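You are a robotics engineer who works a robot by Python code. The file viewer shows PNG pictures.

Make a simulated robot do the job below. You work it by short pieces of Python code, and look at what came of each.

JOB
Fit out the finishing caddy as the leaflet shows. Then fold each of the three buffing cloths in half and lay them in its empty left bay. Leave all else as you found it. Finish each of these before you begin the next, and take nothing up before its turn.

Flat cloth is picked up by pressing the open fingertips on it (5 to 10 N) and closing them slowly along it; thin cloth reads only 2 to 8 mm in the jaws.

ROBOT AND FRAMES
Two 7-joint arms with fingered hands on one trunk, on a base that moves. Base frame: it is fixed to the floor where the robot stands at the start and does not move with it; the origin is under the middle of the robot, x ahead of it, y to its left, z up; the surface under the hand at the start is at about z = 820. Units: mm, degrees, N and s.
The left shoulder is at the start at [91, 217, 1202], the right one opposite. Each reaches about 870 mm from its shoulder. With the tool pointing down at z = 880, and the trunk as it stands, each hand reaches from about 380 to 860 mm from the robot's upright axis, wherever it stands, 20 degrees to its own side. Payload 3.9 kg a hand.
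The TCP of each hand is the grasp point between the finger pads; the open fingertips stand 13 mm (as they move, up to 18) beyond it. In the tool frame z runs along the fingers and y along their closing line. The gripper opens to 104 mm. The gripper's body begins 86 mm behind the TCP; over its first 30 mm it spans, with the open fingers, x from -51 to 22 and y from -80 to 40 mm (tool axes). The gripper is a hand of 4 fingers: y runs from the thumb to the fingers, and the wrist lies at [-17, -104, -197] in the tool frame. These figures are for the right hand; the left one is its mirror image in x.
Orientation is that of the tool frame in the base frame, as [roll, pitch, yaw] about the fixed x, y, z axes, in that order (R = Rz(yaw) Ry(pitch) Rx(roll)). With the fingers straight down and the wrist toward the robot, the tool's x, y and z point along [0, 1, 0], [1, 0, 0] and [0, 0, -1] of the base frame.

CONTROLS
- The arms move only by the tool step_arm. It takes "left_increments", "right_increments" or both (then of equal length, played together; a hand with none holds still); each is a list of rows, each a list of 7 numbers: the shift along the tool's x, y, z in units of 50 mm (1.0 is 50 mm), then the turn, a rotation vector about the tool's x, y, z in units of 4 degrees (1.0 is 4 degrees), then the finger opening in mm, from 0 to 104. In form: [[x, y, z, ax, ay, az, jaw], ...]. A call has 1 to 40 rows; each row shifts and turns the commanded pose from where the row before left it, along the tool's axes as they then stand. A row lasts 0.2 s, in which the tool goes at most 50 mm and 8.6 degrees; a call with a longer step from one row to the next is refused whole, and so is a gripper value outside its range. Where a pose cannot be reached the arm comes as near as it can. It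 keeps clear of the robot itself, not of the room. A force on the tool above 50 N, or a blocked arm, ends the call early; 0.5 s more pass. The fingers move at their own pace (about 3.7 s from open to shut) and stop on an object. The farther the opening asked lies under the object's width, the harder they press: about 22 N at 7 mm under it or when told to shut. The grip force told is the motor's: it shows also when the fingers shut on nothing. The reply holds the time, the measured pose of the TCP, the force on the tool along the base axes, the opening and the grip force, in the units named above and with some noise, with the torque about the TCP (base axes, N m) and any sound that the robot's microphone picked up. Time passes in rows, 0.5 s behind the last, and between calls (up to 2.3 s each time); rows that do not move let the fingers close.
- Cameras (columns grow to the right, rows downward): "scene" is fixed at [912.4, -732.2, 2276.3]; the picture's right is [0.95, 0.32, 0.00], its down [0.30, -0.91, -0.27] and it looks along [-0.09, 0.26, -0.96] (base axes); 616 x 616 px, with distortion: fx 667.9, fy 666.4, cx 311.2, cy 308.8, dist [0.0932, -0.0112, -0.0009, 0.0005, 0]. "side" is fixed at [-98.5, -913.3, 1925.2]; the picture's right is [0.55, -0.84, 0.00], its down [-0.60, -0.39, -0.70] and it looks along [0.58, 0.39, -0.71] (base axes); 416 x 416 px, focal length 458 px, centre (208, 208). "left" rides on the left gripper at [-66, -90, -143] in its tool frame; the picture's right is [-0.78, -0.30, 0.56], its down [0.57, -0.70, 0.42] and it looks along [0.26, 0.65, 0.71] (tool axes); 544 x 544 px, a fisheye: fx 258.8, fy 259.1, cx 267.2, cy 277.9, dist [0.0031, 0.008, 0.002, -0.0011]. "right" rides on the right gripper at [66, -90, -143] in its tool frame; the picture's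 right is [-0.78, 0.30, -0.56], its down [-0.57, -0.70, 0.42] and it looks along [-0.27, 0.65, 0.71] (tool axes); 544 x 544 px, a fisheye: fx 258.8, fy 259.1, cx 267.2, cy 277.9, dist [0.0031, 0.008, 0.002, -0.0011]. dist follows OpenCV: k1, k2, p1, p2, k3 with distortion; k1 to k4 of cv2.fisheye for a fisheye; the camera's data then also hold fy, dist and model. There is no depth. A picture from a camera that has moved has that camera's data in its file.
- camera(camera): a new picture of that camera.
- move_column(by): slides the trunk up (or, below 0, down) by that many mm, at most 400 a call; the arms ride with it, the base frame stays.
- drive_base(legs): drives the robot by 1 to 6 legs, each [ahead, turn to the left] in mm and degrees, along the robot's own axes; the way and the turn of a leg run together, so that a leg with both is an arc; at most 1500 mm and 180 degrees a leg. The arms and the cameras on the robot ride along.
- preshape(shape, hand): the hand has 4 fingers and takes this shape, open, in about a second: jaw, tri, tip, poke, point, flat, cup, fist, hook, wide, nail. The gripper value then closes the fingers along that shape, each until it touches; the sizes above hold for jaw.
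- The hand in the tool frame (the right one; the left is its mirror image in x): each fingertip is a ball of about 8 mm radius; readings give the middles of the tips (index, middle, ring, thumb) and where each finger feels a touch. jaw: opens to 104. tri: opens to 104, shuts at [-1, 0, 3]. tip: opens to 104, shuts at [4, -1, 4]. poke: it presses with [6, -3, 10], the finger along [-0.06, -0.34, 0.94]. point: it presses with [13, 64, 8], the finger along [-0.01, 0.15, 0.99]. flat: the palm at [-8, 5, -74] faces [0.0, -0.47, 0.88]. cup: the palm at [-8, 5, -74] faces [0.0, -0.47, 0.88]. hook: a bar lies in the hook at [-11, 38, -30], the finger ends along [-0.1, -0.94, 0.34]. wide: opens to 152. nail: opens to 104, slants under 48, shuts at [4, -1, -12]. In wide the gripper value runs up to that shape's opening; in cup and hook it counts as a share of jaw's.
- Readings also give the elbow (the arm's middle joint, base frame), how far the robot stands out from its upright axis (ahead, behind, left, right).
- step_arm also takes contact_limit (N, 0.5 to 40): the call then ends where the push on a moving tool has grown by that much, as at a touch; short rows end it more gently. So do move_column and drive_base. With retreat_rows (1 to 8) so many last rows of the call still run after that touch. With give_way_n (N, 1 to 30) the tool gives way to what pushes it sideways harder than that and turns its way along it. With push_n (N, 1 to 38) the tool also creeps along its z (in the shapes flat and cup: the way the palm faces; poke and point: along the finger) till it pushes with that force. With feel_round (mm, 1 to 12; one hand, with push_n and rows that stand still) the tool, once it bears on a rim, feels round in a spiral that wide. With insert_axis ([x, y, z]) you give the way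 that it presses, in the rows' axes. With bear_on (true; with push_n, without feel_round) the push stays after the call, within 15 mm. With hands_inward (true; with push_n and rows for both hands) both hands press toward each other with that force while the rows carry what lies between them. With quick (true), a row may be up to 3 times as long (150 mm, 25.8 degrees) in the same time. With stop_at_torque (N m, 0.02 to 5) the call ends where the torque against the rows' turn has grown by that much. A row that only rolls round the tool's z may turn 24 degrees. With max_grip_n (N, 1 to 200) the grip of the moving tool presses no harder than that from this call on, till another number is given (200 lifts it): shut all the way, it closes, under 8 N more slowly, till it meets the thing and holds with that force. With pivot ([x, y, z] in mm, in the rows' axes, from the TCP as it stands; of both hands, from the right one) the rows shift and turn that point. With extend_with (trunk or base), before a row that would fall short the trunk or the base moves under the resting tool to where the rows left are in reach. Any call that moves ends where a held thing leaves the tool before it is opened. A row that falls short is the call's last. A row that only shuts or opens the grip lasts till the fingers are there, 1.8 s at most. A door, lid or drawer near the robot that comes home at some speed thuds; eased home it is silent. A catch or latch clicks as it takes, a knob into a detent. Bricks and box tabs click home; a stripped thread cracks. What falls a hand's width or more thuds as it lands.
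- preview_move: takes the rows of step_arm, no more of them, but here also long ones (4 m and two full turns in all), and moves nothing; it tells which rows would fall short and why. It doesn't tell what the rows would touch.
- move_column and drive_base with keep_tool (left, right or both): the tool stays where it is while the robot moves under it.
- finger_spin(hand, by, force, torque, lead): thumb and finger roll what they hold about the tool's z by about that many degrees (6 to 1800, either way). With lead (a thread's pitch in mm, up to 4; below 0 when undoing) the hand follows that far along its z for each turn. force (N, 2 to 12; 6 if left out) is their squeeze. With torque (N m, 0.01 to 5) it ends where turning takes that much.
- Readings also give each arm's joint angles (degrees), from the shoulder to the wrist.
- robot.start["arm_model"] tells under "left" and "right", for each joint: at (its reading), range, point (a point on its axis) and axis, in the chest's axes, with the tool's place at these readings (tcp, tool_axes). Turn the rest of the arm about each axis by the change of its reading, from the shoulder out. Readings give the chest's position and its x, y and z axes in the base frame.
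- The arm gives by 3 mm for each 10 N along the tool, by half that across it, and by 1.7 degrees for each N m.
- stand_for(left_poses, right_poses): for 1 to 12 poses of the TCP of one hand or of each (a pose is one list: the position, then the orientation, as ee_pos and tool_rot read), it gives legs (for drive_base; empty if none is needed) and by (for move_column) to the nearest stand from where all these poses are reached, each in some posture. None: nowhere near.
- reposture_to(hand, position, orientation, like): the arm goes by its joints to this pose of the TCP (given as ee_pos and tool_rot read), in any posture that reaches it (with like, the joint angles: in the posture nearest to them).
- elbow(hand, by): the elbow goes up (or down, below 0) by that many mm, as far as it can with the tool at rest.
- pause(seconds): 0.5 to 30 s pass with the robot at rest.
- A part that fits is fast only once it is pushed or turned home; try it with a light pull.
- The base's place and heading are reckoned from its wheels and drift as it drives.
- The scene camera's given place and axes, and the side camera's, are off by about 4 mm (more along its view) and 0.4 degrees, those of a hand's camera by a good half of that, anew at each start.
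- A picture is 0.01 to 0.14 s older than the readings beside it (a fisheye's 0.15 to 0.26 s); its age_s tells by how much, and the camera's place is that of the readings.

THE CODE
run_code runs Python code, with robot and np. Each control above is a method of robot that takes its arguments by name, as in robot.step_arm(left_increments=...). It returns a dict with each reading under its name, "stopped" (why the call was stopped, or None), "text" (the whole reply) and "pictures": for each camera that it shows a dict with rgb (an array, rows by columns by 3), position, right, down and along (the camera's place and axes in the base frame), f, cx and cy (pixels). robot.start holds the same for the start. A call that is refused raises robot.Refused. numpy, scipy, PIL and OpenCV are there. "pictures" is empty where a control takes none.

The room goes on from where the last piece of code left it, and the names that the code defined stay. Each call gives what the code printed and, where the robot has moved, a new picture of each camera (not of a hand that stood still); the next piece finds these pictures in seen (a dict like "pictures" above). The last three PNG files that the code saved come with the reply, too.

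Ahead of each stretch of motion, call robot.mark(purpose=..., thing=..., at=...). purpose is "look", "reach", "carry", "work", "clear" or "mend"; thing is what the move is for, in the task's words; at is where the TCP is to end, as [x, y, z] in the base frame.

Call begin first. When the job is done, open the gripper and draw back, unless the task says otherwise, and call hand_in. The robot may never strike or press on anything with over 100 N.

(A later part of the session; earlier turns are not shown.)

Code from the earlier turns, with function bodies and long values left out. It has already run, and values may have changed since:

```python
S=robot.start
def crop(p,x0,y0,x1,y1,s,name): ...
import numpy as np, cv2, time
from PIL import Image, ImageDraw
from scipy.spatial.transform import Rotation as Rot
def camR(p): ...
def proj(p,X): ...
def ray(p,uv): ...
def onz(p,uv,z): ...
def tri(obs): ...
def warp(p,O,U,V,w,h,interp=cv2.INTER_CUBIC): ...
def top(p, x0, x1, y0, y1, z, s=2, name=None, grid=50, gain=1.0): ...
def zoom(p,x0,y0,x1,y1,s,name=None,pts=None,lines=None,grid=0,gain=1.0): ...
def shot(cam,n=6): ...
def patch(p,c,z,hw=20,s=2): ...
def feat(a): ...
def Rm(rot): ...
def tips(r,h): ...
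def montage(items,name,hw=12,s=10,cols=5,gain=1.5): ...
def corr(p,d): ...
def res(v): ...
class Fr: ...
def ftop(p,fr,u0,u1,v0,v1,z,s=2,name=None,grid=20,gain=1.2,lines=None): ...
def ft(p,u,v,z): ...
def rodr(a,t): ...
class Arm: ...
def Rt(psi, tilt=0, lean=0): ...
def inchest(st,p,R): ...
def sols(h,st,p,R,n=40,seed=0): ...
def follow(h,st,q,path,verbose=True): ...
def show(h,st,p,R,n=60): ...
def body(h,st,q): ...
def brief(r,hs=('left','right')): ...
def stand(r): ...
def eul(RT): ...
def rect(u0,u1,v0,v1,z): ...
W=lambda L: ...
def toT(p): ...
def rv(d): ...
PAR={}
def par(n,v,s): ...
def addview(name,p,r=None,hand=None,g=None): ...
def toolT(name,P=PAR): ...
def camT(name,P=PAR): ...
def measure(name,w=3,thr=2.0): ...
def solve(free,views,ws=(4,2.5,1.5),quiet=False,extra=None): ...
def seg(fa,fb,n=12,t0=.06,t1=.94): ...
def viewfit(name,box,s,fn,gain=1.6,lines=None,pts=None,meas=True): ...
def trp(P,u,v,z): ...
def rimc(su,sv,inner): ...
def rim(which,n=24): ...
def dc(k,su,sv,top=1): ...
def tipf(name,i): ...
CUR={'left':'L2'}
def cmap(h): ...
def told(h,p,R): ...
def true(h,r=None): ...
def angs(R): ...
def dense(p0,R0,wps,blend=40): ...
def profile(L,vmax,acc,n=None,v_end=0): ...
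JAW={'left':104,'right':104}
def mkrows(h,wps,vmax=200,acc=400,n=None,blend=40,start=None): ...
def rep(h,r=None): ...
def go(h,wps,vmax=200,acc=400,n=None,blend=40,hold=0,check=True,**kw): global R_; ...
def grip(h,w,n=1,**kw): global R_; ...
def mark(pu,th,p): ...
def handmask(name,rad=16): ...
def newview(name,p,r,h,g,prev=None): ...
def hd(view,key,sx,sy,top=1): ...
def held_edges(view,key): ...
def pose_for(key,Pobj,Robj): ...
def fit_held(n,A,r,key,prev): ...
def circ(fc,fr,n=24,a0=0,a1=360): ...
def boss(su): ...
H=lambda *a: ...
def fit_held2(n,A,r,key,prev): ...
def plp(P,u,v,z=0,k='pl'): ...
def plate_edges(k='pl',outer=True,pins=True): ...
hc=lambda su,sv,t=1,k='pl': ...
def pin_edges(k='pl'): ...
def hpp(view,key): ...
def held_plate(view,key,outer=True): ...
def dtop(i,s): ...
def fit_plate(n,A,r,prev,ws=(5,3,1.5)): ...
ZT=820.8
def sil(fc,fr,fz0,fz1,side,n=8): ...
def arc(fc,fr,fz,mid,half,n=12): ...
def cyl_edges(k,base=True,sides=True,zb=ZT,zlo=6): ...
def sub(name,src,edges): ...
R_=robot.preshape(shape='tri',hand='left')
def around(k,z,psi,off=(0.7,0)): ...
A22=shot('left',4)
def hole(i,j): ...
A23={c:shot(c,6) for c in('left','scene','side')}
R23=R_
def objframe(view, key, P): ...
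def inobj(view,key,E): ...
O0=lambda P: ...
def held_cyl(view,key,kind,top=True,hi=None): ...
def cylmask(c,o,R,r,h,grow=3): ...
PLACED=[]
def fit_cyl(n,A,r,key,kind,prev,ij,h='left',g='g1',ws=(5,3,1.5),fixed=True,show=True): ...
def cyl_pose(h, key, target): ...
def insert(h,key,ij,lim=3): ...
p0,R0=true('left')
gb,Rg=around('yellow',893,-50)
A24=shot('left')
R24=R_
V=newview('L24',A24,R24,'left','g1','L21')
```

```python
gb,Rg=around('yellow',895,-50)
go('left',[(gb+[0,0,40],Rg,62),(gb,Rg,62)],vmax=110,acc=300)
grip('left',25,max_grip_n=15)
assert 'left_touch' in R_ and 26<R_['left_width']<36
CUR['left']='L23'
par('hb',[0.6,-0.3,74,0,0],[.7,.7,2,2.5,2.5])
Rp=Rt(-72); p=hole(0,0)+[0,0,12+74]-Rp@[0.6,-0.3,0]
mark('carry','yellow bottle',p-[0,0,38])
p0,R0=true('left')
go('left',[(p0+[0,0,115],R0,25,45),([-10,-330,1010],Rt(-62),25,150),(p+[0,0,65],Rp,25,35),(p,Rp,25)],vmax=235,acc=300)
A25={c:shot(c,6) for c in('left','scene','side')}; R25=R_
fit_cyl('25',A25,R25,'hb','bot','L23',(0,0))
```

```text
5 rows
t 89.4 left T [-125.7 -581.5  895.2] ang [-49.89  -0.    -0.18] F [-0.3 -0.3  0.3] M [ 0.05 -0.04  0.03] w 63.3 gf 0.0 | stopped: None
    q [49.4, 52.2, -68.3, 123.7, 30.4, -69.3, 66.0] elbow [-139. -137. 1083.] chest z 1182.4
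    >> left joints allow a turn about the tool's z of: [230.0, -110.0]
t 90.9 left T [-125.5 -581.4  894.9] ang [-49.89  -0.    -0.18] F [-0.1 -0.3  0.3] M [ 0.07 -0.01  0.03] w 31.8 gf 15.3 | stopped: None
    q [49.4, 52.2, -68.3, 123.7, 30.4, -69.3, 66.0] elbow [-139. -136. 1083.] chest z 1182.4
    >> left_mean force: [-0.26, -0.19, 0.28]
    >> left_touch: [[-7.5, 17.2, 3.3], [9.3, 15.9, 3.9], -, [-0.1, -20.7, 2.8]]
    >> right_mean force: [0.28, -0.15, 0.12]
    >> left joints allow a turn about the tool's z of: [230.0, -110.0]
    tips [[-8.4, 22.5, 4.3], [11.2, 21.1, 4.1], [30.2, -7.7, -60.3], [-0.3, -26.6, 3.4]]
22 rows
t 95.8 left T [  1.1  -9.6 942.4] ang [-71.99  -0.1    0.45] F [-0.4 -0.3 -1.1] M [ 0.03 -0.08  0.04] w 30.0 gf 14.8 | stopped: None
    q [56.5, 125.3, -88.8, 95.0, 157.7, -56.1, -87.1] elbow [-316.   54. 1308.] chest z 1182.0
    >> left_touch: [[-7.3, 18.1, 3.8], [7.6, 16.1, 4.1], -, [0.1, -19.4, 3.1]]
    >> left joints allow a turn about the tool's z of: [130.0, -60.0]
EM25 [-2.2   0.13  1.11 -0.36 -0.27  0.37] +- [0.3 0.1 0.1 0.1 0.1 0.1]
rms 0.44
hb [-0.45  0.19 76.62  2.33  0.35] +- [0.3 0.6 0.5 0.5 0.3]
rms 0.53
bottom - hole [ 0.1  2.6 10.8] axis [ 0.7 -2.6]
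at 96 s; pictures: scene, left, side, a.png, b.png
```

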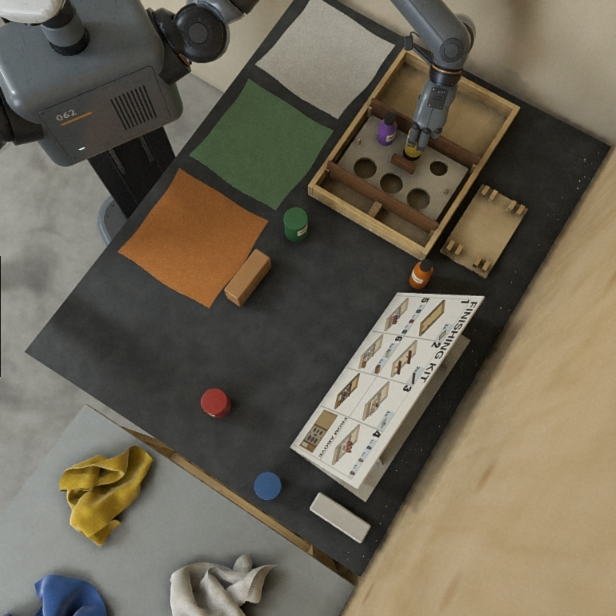

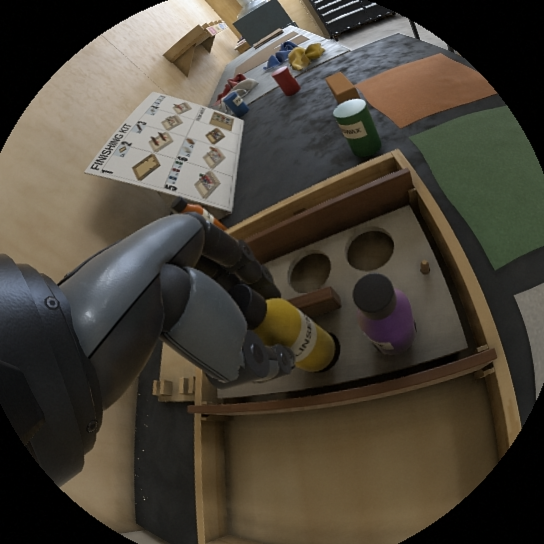

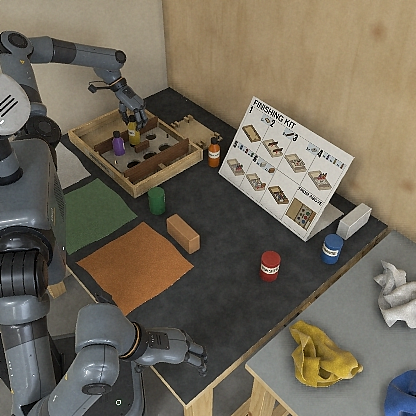

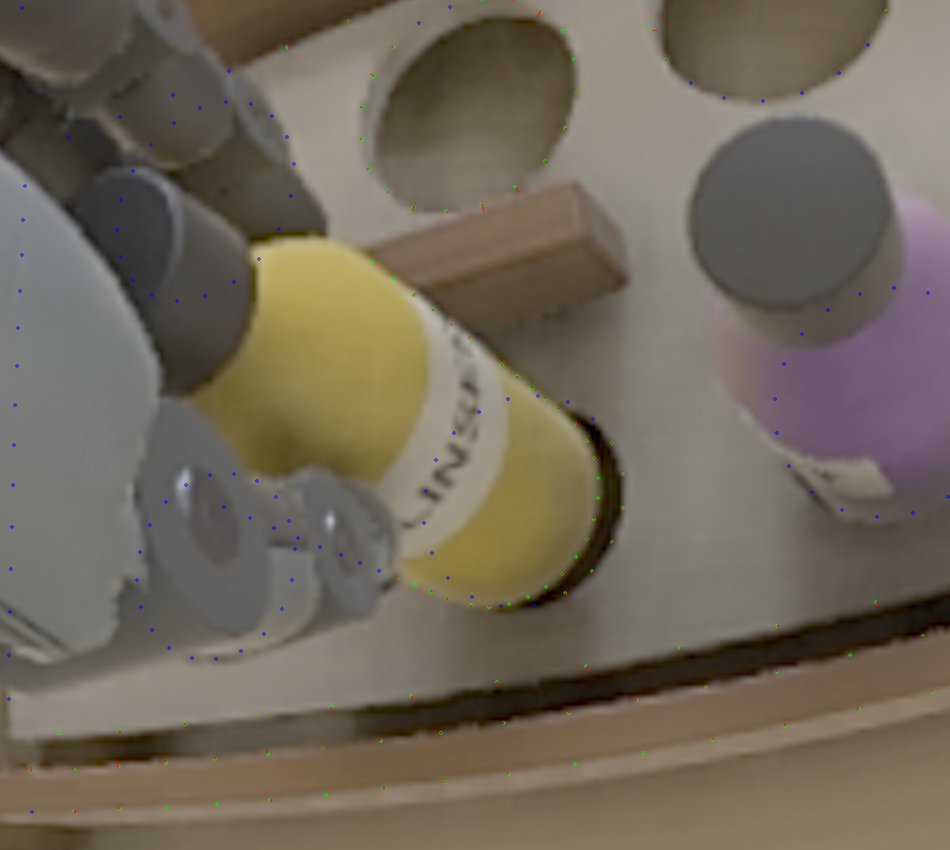

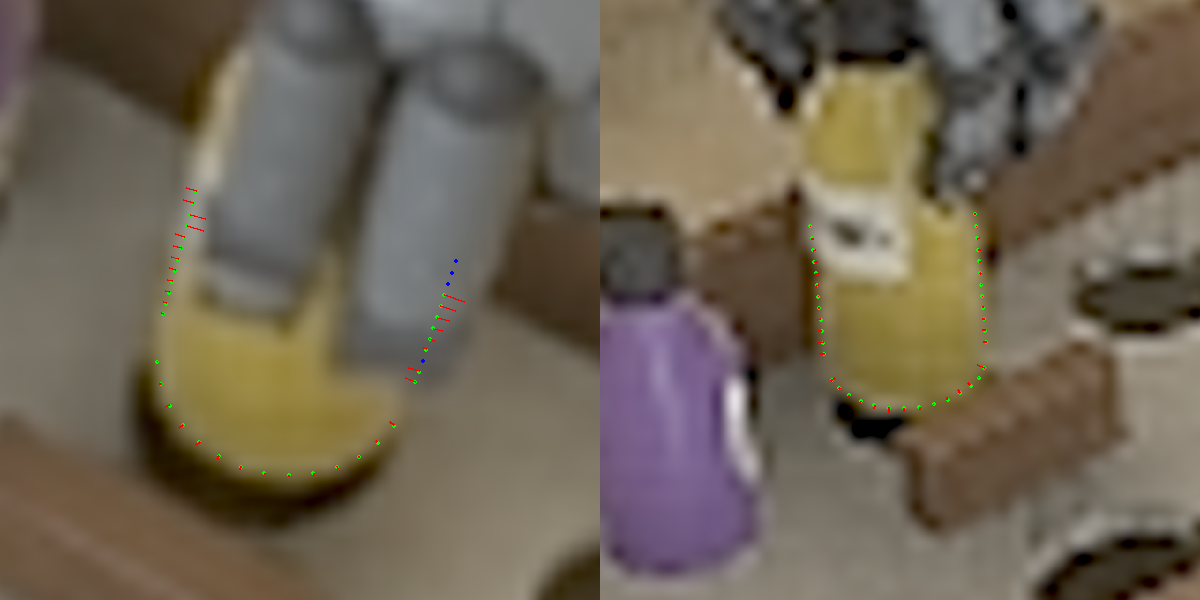

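```python
b=insert('left','hb',(0,0))
zoom(shot('left',3),215,260,395,420,5,'a.png',gain=2)
```

```text
11 rows
t 98.6 left T [  0.4  -9.6 905.1] ang [-72.08  -0.26  -2.32] F [ 0.1  0.  -0.1] M [-0.01 -0.01  0.  ] w 30.3 gf 15.1 | stopped: stopped in row 11 (left hand): the force on the tool changed by as much as was asked; the commanded pose now lies on the row's line, as far along as the tool got
    q [56.7, 121.2, -94.5, 91.1, 164.4, -54.3, -95.2] elbow [-299.   53. 1296.] chest z 1182.0
    >> left_touch: [[-7.1, 18.3, 4.3], [8.9, 15.8, 4.2], -, [0.8, -20.2, 2.6]]
    >> left joints allow a turn about the tool's z of: [120.0, -70.0]
    >> stopped in row 11 (left hand): the force on the tool changed by as much as was asked; the commanded pose now lies on the row's line, as far along as the tool got
bottom [  0.2  -9.9 828.5] off [ -0.2  -0.5 -24.5]
at 99 s; pictures: scene, left, side, a.png
```

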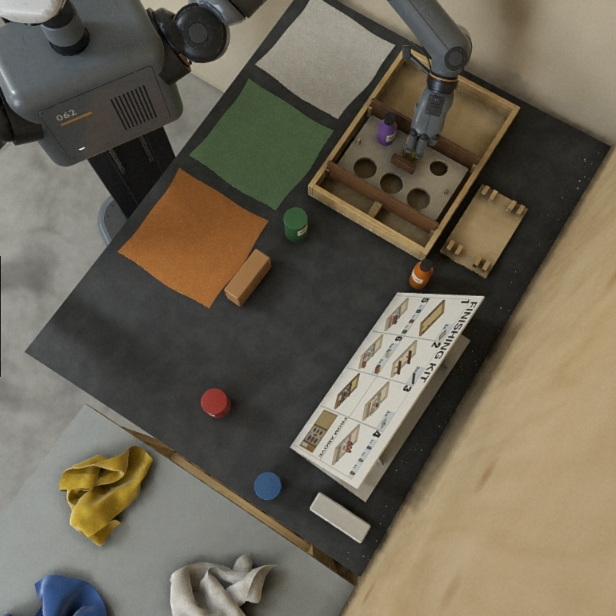

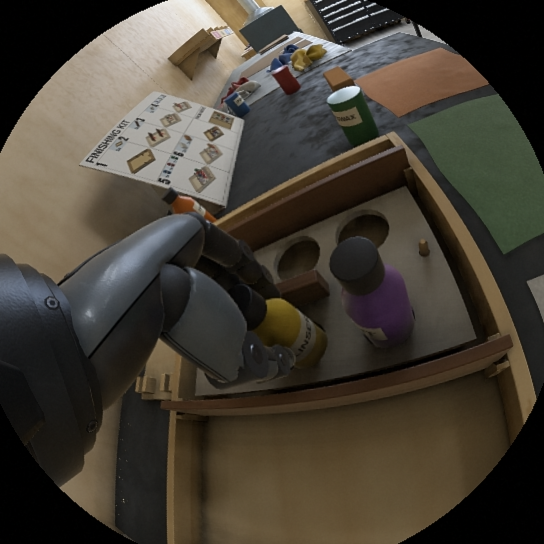

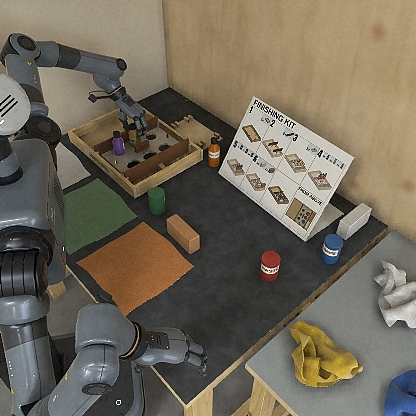

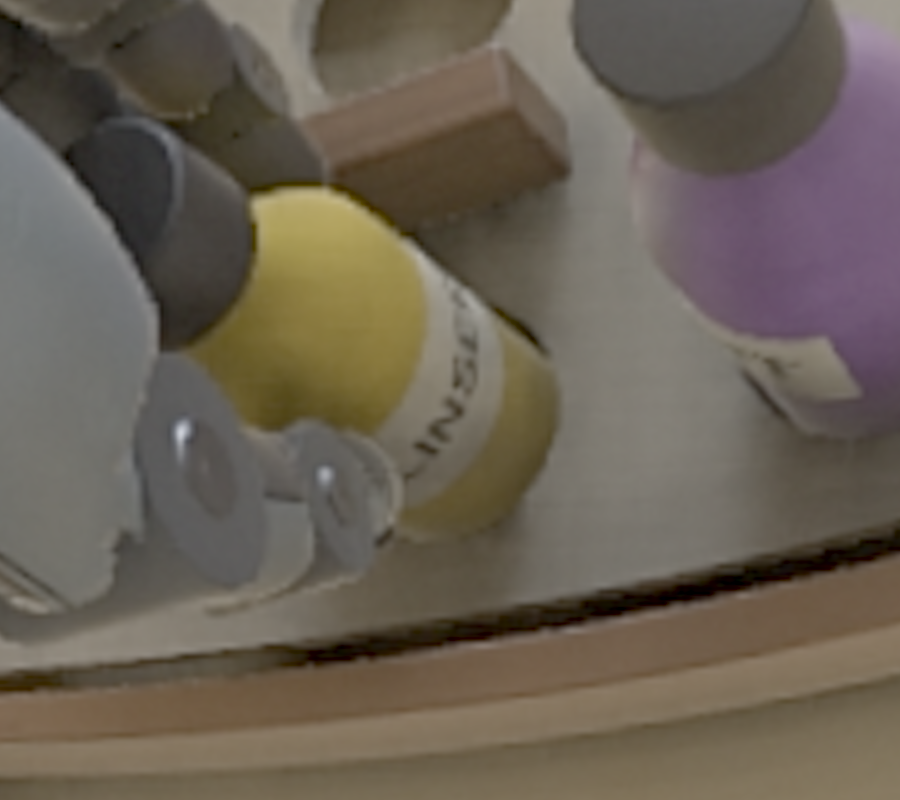

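```python
PLACED.append(('bot',(0,0)))
p0,R0=true('left'); mark('clear','yellow bottle',p0+[0,0,80]); grip('left',56)
CUR['left']='L3'; p0,R0=true('left')
gb,Rg=around('orange',894,0)
mark('reach','orange bottle',gb)
go('left',[(p0+[0,0,90],R0,56,25),([125,-205,992],Rt(-10),62,60),(gb+[0,0,85],Rg,62,20),(gb+[0,0,62],Rg,62)],vmax=240,acc=350)
A26=shot('left'); R26=R_
V=newview('L26',A26,R26,'left','g1','L3'); V['edges']=cyl_edges('orange')+rim('Bo Bi Ro Ri')
solve(['EL26'],['L26'],ws=(5,2.5,1.5)); CUR['left']='L26'; print(true('left')[0],angs(true('left')[1]))
viewfit('L26',(120,200,480,544),3.3,'a.png')
```

```text
t 100.1 left T [  0.3  -9.6 904.9] ang [-72.08  -0.26  -2.32] F [-0.2  0.4  0.2] M [-0.04 -0.02  0.01] w 55.5 gf 0.1 | stopped: None
    q [56.7, 121.2, -94.5, 91.1, 164.4, -54.3, -95.2] elbow [-299.   53. 1296.] chest z 1182.0
    >> left_mean force: [-0.05, 0.14, 0.3]
    >> right_mean force: [0.32, -0.46, -0.09]
    >> left joints allow a turn about the tool's z of: [120.0, -70.0]
    tips [[-10.1, 35.7, 3.7], [10.8, 35.6, 3.4], [29.3, -7.7, -54.1], [-0.1, -36.9, 2.6]]
16 rows
t 103.7 left T [ 170.5 -264.2  956.2] ang [-0.15 -0.06 -0.18] F [-0.2 -0.1  0. ] M [ 0.02 -0.01  0.  ] w 60.7 gf 0.1 | stopped: None
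    q [37.6, 86.1, -46.9, 103.9, 52.1, -61.7, 68.8] elbow [-189.   -1. 1181.] chest z 1182.0
    >> left joints allow a turn about the tool's z of: [120.0, -130.0]
EL26 [-2.77  1.81  3.47 -0.56 -0.07  0.53] +- [0.5 0.4 0.7 0.1 0.2 0.1]
rms 0.47
[ 170.14825484 -263.32558634  957.37424941] [-0.12063416 -0.1601064  -0.36779328]
at 104 s; pictures: scene, left, side, a.png
```

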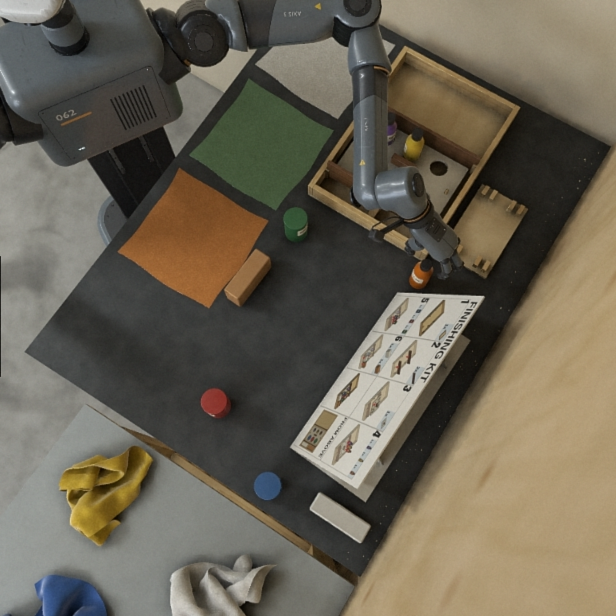

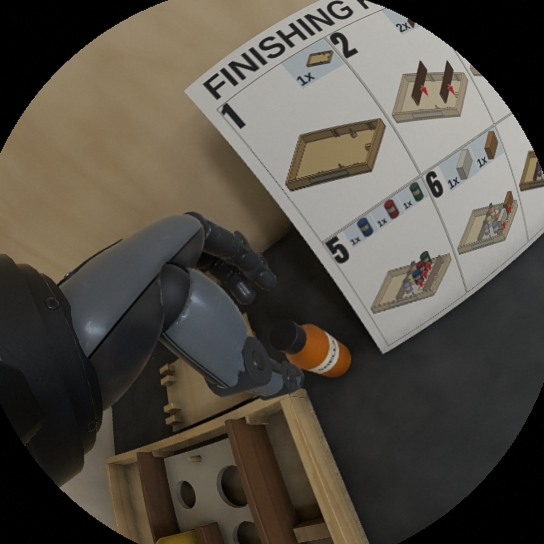

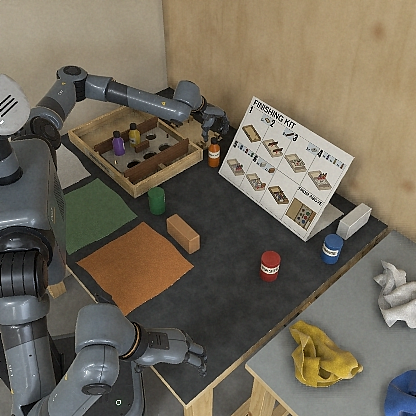

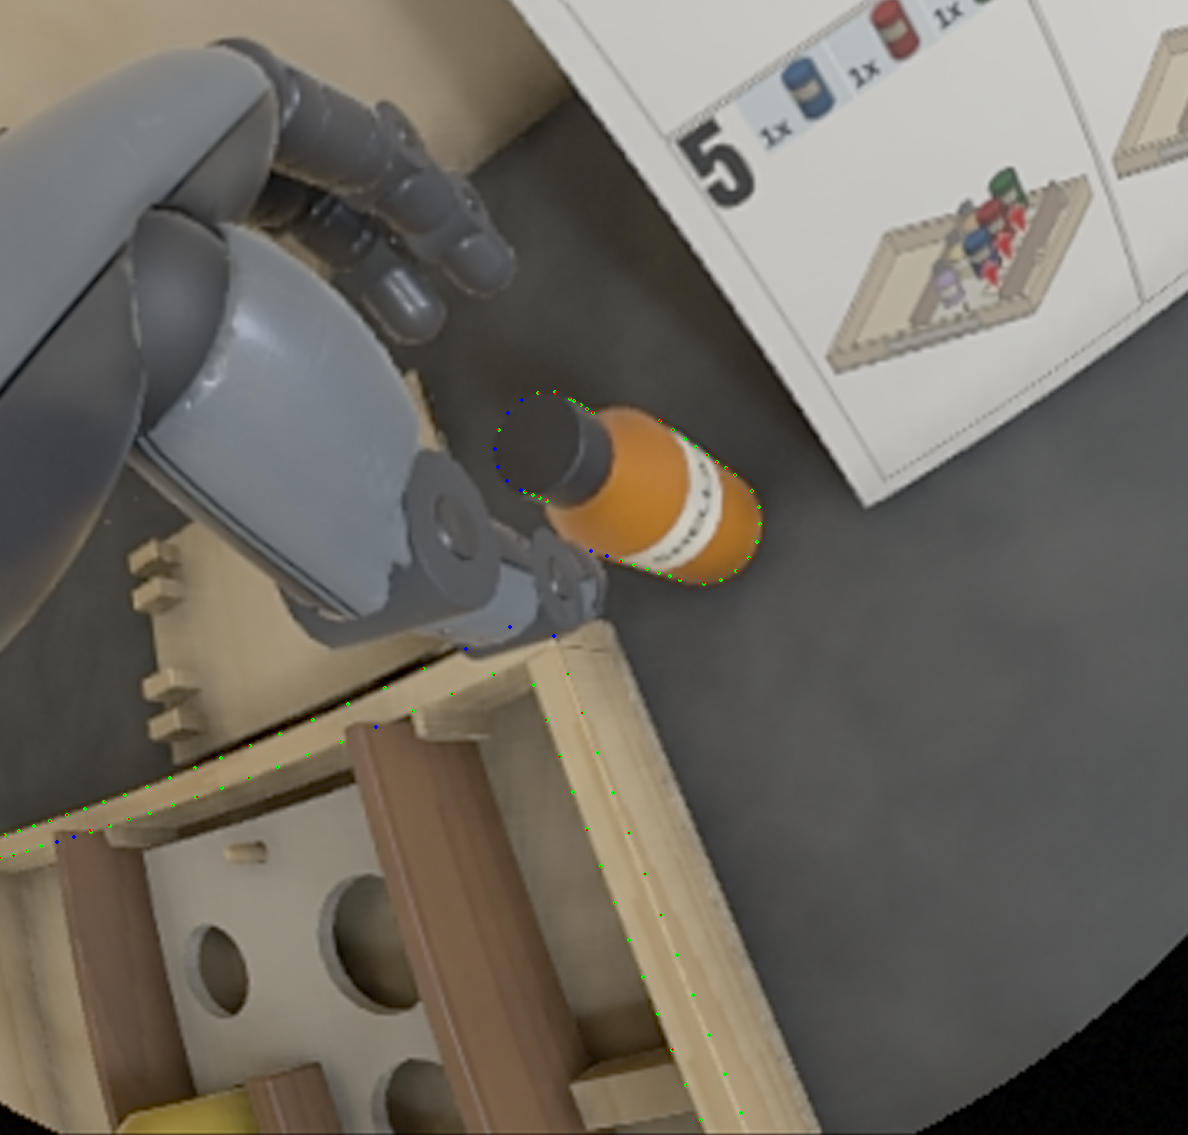

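```python
gb,Rg=around('orange',894,0)
go('left',[(gb+[0,0,40],Rg,62),(gb,Rg,62)],vmax=110,acc=300)
grip('left',25,max_grip_n=15)
assert 'left_touch' in R_ and 26<R_['left_width']<36
CUR['left']='L25'
par('hb',[0.2,-0.1,75,0,0],[.7,.7,2,2.5,2.5])
Rp=Rt(-65); p=hole(1,0)+[0,0,12+75]-Rp@[0.2,-0.1,0]
mark('carry','orange bottle',p-[0,0,38])
p0,R0=true('left')
go('left',[(p0+[0,0,105],R0,25,30),([135,-170,998],Rt(-15),25,60),(p+[0,0,55],Rp,25,25),(p,Rp,25)],vmax=235,acc=300)
A27={c:shot(c,6) for c in('left','scene','side')}; R27=R_
fit_cyl('27',A27,R27,'hb','bot','L25',(1,0))
```

```text
5 rows
t 105.1 left T [ 169.9 -262.5  894. ] ang [-0.12  0.04  0.33] F [0.1 0.  0.6] M [ 0.01  0.04 -0.01] w 60.7 gf 0.0 | stopped: None
    q [33.8, 81.0, -49.6, 99.9, 45.7, -57.4, 71.1] elbow [-186.   -7. 1152.] chest z 1182.0
    >> left joints allow a turn about the tool's z of: [110.0, -120.0]
t 106.6 left T [ 169.9 -262.6  894.4] ang [-0.12  0.04  0.33] F [-0.2  0.1  0.7] M [ 0.    0.   -0.01] w 30.7 gf 15.1 | stopped: None
    q [33.8, 81.0, -49.5, 100.0, 45.7, -57.4, 71.1] elbow [-186.   -7. 1152.] chest z 1182.0
    >> left_mean force: [-0.15, -0.01, 0.7]
    >> left_touch: [[-5.6, 18.1, 4.4], [7.9, 18.3, 3.7], -, [-0.2, -19.0, 3.0]]
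    >> right_mean force: [0.13, -0.06, -0.03]
    >> left joints allow a turn about the tool's z of: [110.0, -120.0]
    tips [[-8.7, 23.4, 4.4], [10.4, 22.8, 3.7], [30.0, -7.1, -60.2], [0.0, -25.4, 3.3]]
17 rows
t 110.6 left T [ 71.4 -10.2 938.2] ang [-64.98   0.09   0.06] F [ 0.4 -0.2 -0.8] M [ 0.05  0.04 -0.03] w 30.3 gf 15.5 | stopped: None
    q [42.5, 114.9, -73.2, 81.1, 158.5, -55.3, -80.7] elbow [-268.   43. 1287.] chest z 1182.7
    >> left_touch: [[-5.8, 17.9, 3.9], [8.6, 18.0, 4.1], -, [2.1, -20.4, 3.0]]
    >> left joints allow a turn about the tool's z of: [120.0, -40.0]
EM27 [-2.35 -0.37  0.62 -0.44 -0.3   0.49] +- [0.3 0.1 0.2 0.1 0.1 0.1]
rms 0.46
hb [ 1.79 -0.49 72.72 -0.54  1.42] +- [0.3 0.6 0.5 0.6 0.4]
rms 0.67
bottom - hole [ 2.1  0.3 12. ] axis [-1.6 -0.1]
at 111 s; pictures: scene, left, side, a.png, b.png
```

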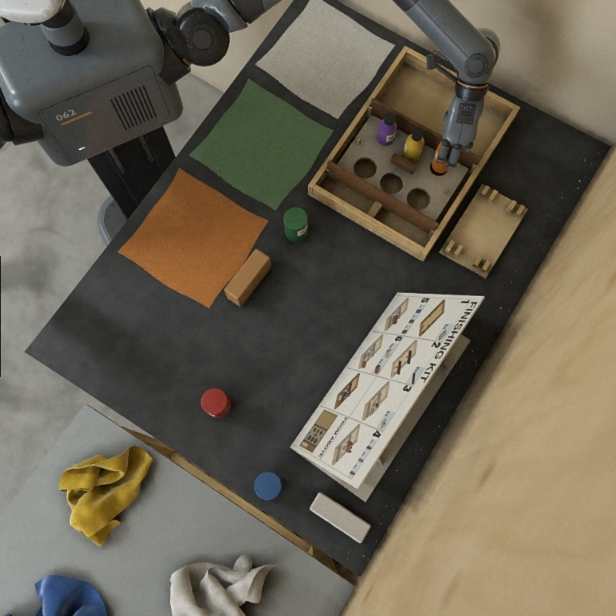

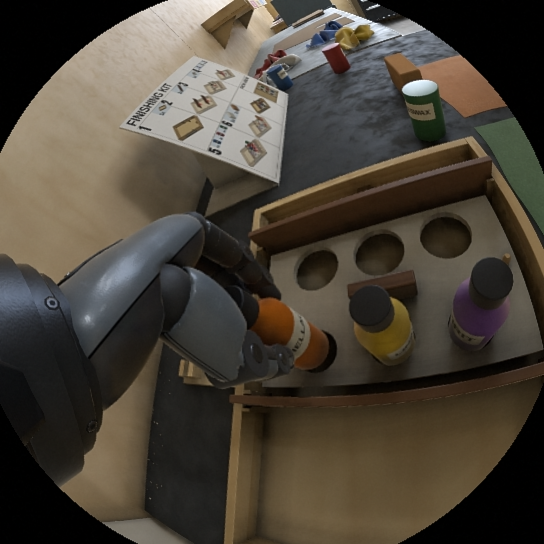

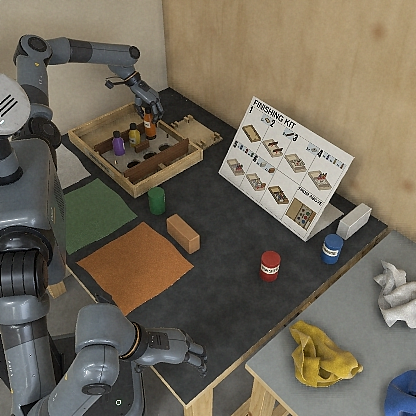

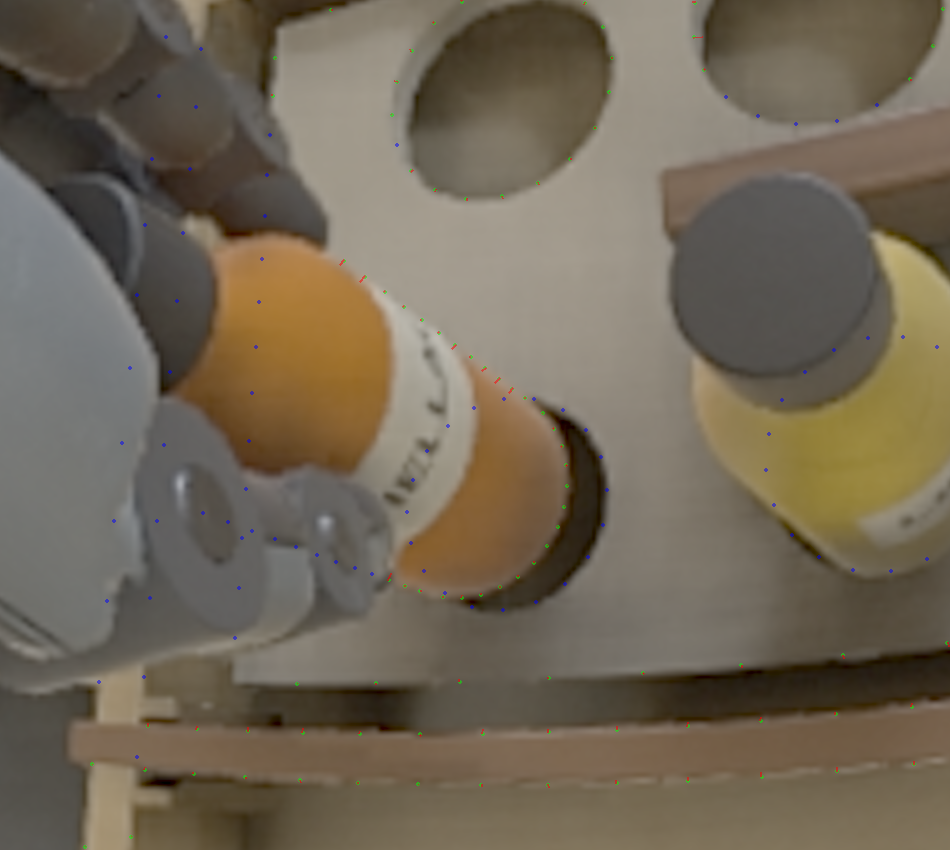

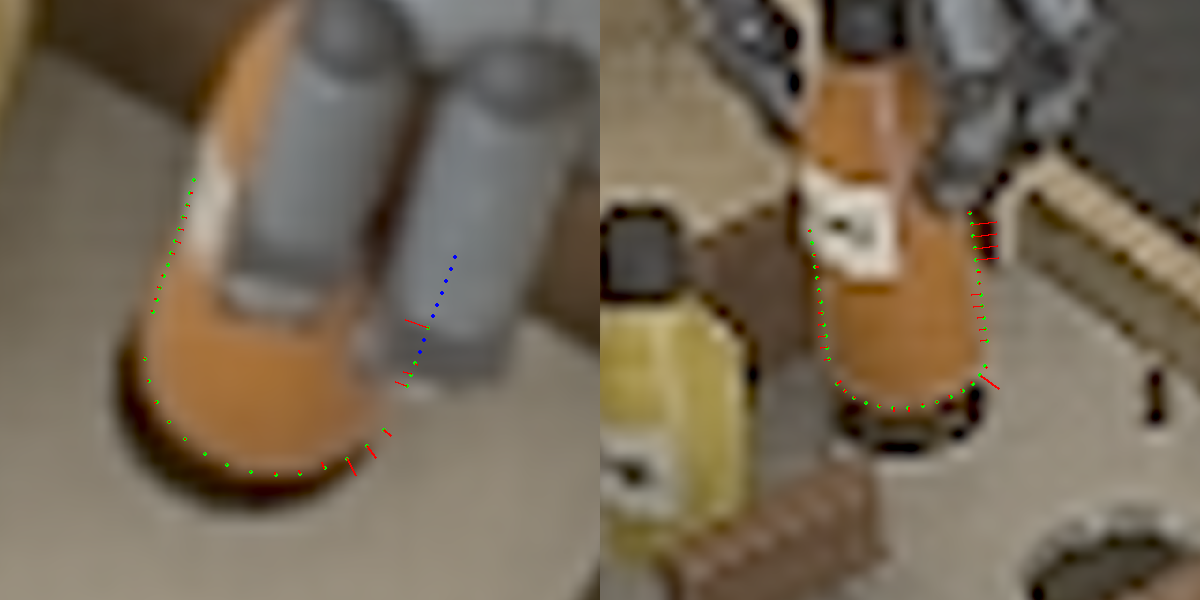

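```python
b=insert('left','hb',(1,0))
zoom(shot('left',3),215,260,395,420,5,'a.png',gain=2)
```

```text
10 rows
t 113.2 left T [ 71.2 -11.  900.2] ang [-64.88  -1.52   0.17] F [-0.5 -0.1 -1.1] M [ 0.02 -0.07  0.03] w 30.7 gf 14.8 | stopped: stopped in row 10 (left hand): the force on the tool changed by as much as was asked; the commanded pose now lies on the row's line, as far along as the tool got
    q [40.7, 110.1, -74.5, 77.4, 159.8, -54.5, -83.1] elbow [-253.   39. 1268.] chest z 1182.6
    >> left_touch: [[-6.2, 17.7, 4.3], [9.2, 18.0, 4.1], -, [0.8, -20.1, 1.9]]
    >> left joints allow a turn about the tool's z of: [120.0, -40.0]
    >> stopped in row 10 (left hand): the force on the tool changed by as much as was asked; the commanded pose now lies on the row's line, as far along as the tool got
bottom [ 72.7 -10.3 827.5] off [  0.2  -0.7 -25.6]
at 113 s; pictures: scene, left, side, a.png
```

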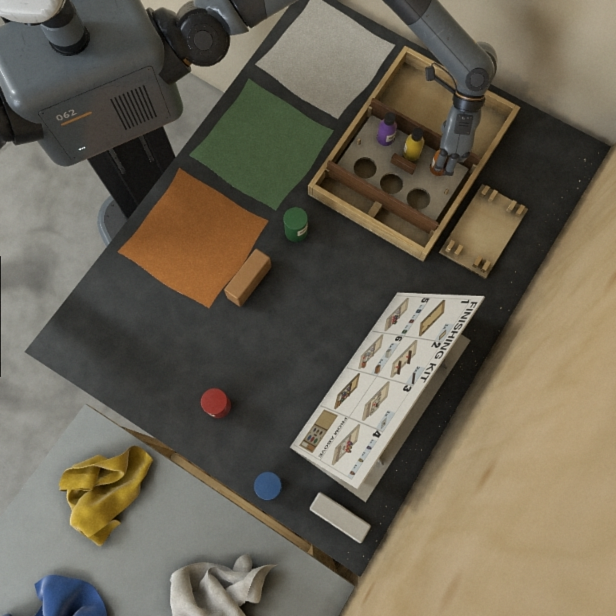

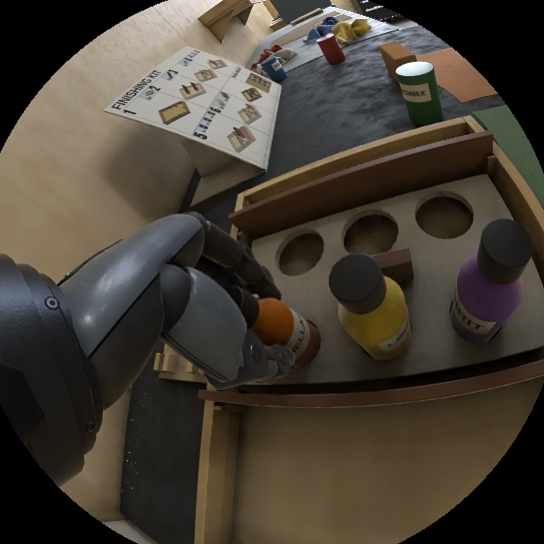

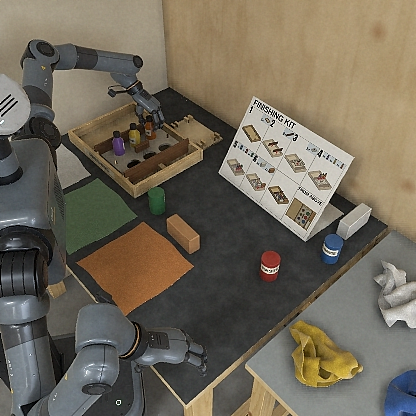

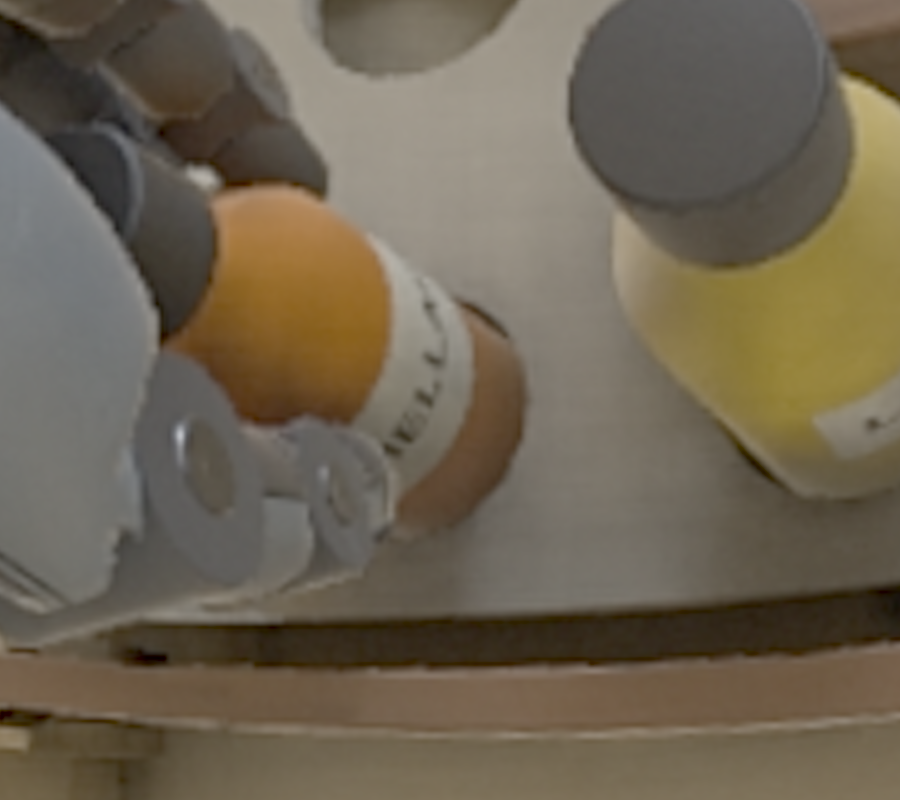

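```python
def rb(st,pts):
    Rz=rv([0,0,st[2]]); return np.array(pts,float)@Rz.T+[st[0],st[1],0]
def boxl(st,x0,x1,y0,y1,z0,z1):
    L=[rect(x0,x1,y0,y1,z) for z in(z0,z1)]+[[[x,y,z0],[x,y,z1]] for x in(x0,x1) for y in(y0,y1)]
    return [rb(st,l) for l in L]
st0=stand(S); st1=stand(R_); st1=(st1[0]+PAR['g1'][0],st1[1]+PAR['g1'][1],st1[2]+PAR['g1'][2],0); print(st0,st1)
hyp=lambda s: boxl(s,-200,-70,-100,100,250,1000)+boxl(s,-110,115,-130,130,1010,1300)
viewfit('sc0',(0,0,220,280),4,'a.png',lines=hyp(st0),meas=False,gain=2)
viewfit('sc13',(0,0,260,280),4,'b.png',lines=hyp(st1),meas=False,gain=2)
viewfit('sd5',(0,100,160,416),3.6,'c.png',lines=hyp(st1),meas=False,gain=1.6)
```

```text
(np.float64(-855.7550611388665), np.float64(-312.9417860357944), np.float64(14.850383535437473), np.float64(0.29999999999972715)) (np.float64(-586.6325154561049), np.float64(-346.1390668453372), np.float64(-30.255448207767422), 0)
at 113 s; pictures: a.png, b.png, c.png
```

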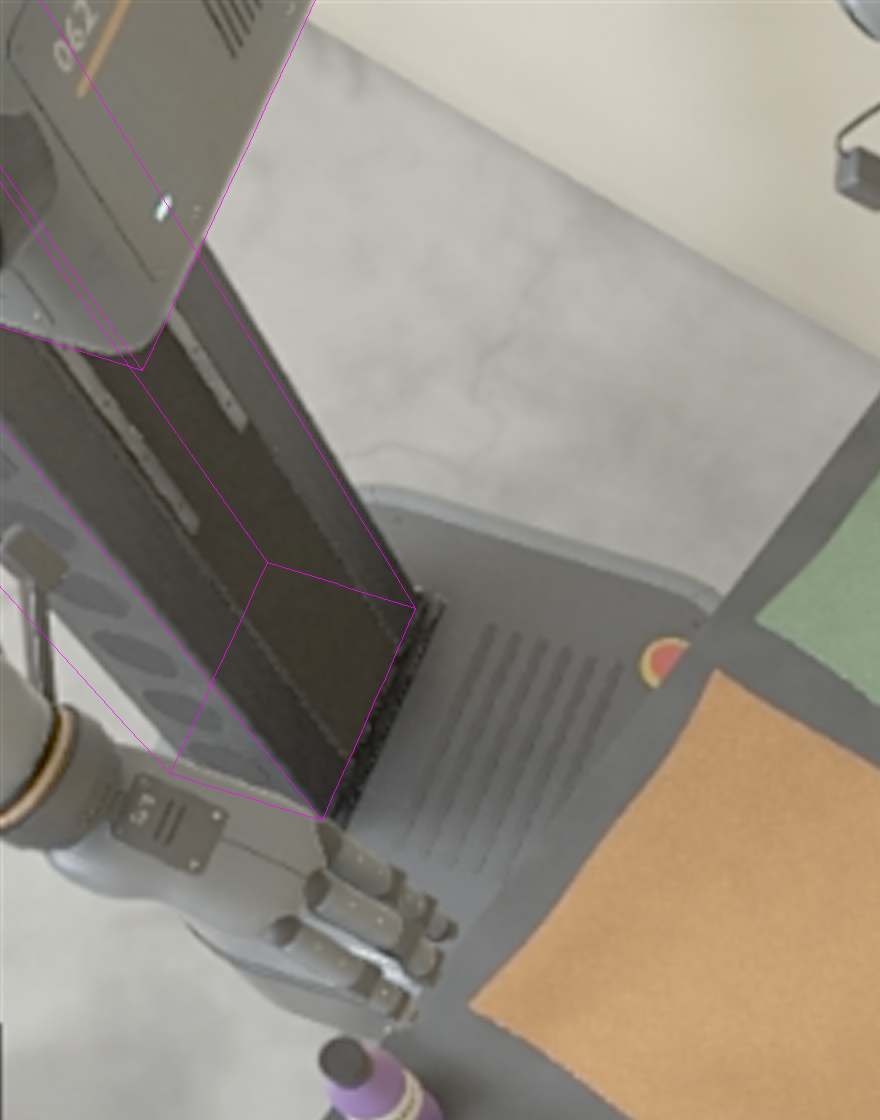

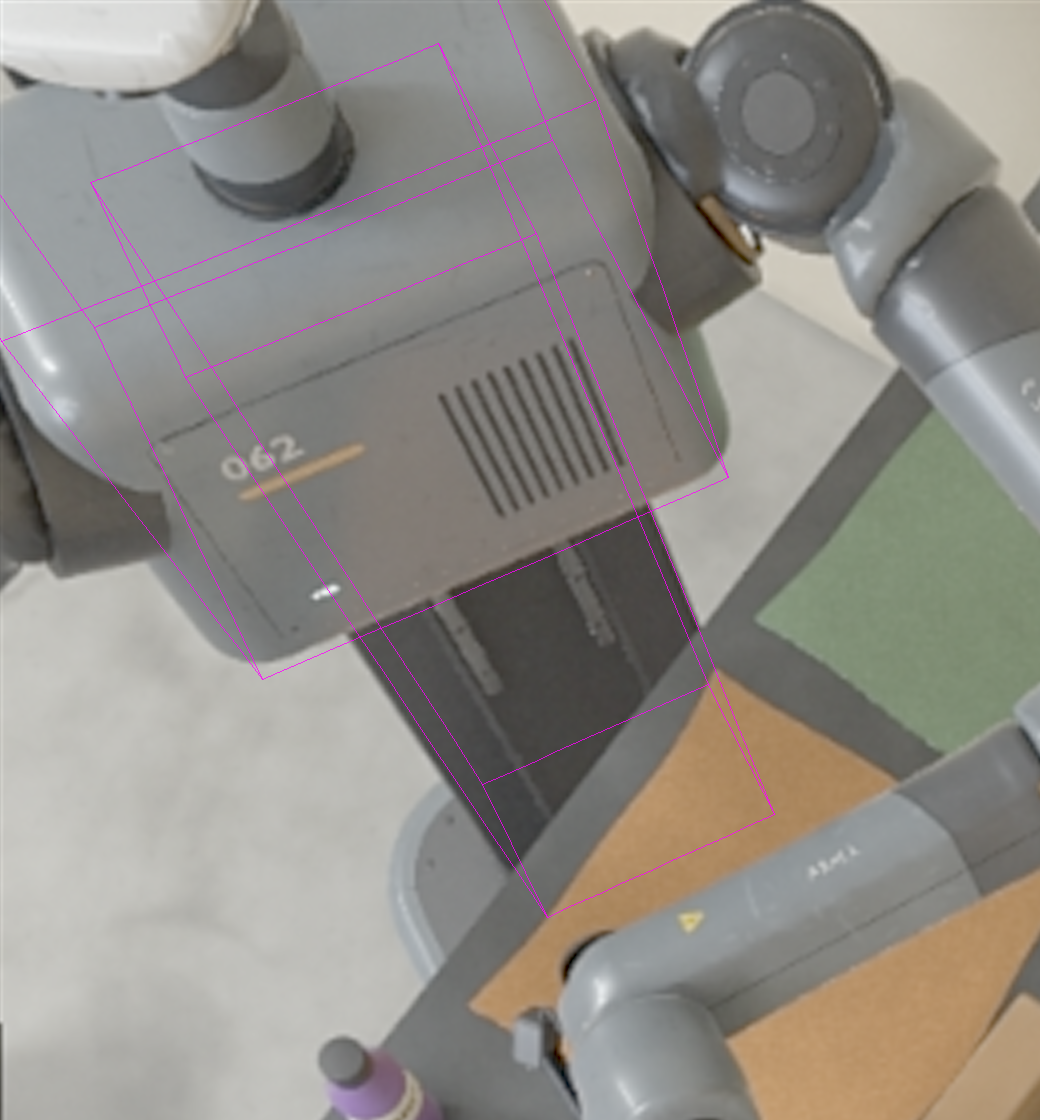

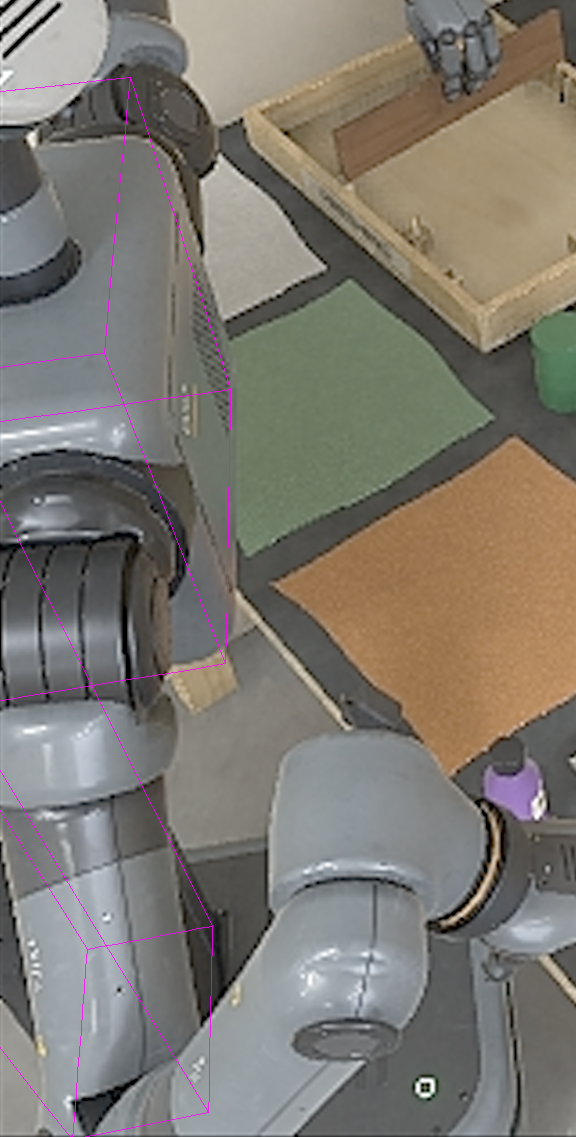

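```python
PLACED.append(('bot',(1,0)))
p0,R0=true('left'); mark('clear','orange bottle',p0+[0,0,80]); grip('left',56)
CUR['left']='L13'; p0,R0=true('left')
gb,Rg=around('red',893,-65)
mark('reach','red tin',gb)
go('left',[(p0+[0,0,90],R0,56,25),([10,-380,990],Rt(-65),74,150),(gb+[0,0,75],Rg,74,35),(gb+[0,0,35],Rg,74)],vmax=240,acc=350)
A28=shot('left'); R28=R_
V=newview('L28',A28,R28,'left','g1','L13'); V['edges']=cyl_edges('red')+[arc(lambda P:P['red'],lambda P:P['tin'][0],lambda P:ZT+P['tin'][1],0,80)]
V['pts']=[]
solve(['EL28'],['L28'],ws=(5,2.5,1.5)); CUR['left']='L28'; print(true('left')[0],angs(true('left')[1]))
viewfit('L28',(200,200,420,420),5,'a.png')
```

```text
t 114.6 left T [ 71.2 -11.2 900. ] ang [-64.88  -1.52   0.17] F [-0.3 -0.1 -0.1] M [-0.01 -0.04  0.02] w 55.1 gf 0.0 | stopped: None
    q [40.6, 110.0, -74.5, 77.4, 159.8, -54.5, -83.2] elbow [-252.   40. 1268.] chest z 1182.7
    >> left_mean force: [-0.42, 0.08, -0.03]
    >> right_mean force: [0.44, -0.47, 0.17]
    >> left joints allow a turn about the tool's z of: [120.0, -40.0]
    tips [[-9.6, 35.4, 4.4], [10.8, 35.1, 4.3], [30.1, -7.0, -54.5], [1.3, -37.8, 3.5]]
23 rows
t 119.7 left T [ -48.3 -743.   925.5] ang [-64.9    0.13   0.22] F [ 0.  -0.5  0.5] M [0.1  0.01 0.  ] w 73.6 gf 0.1 | stopped: None
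    q [69.6, 28.1, -68.0, 80.4, 54.3, -56.3, 35.2] elbow [-136. -291. 1117.] chest z 1182.8
    >> left joints allow a turn about the tool's z of: [60.0, -90.0]
EL28 [-2.47 -0.55  2.38 -0.05  0.44  0.  ] +- [0.3 0.3 0.7 0.2 0.2 0.3]
rms 0.51
[ -47.13936221 -743.71112613  923.07838399] [-65.3535656   -0.51830646   0.44587755]
at 120 s; pictures: scene, left, side, a.png
```

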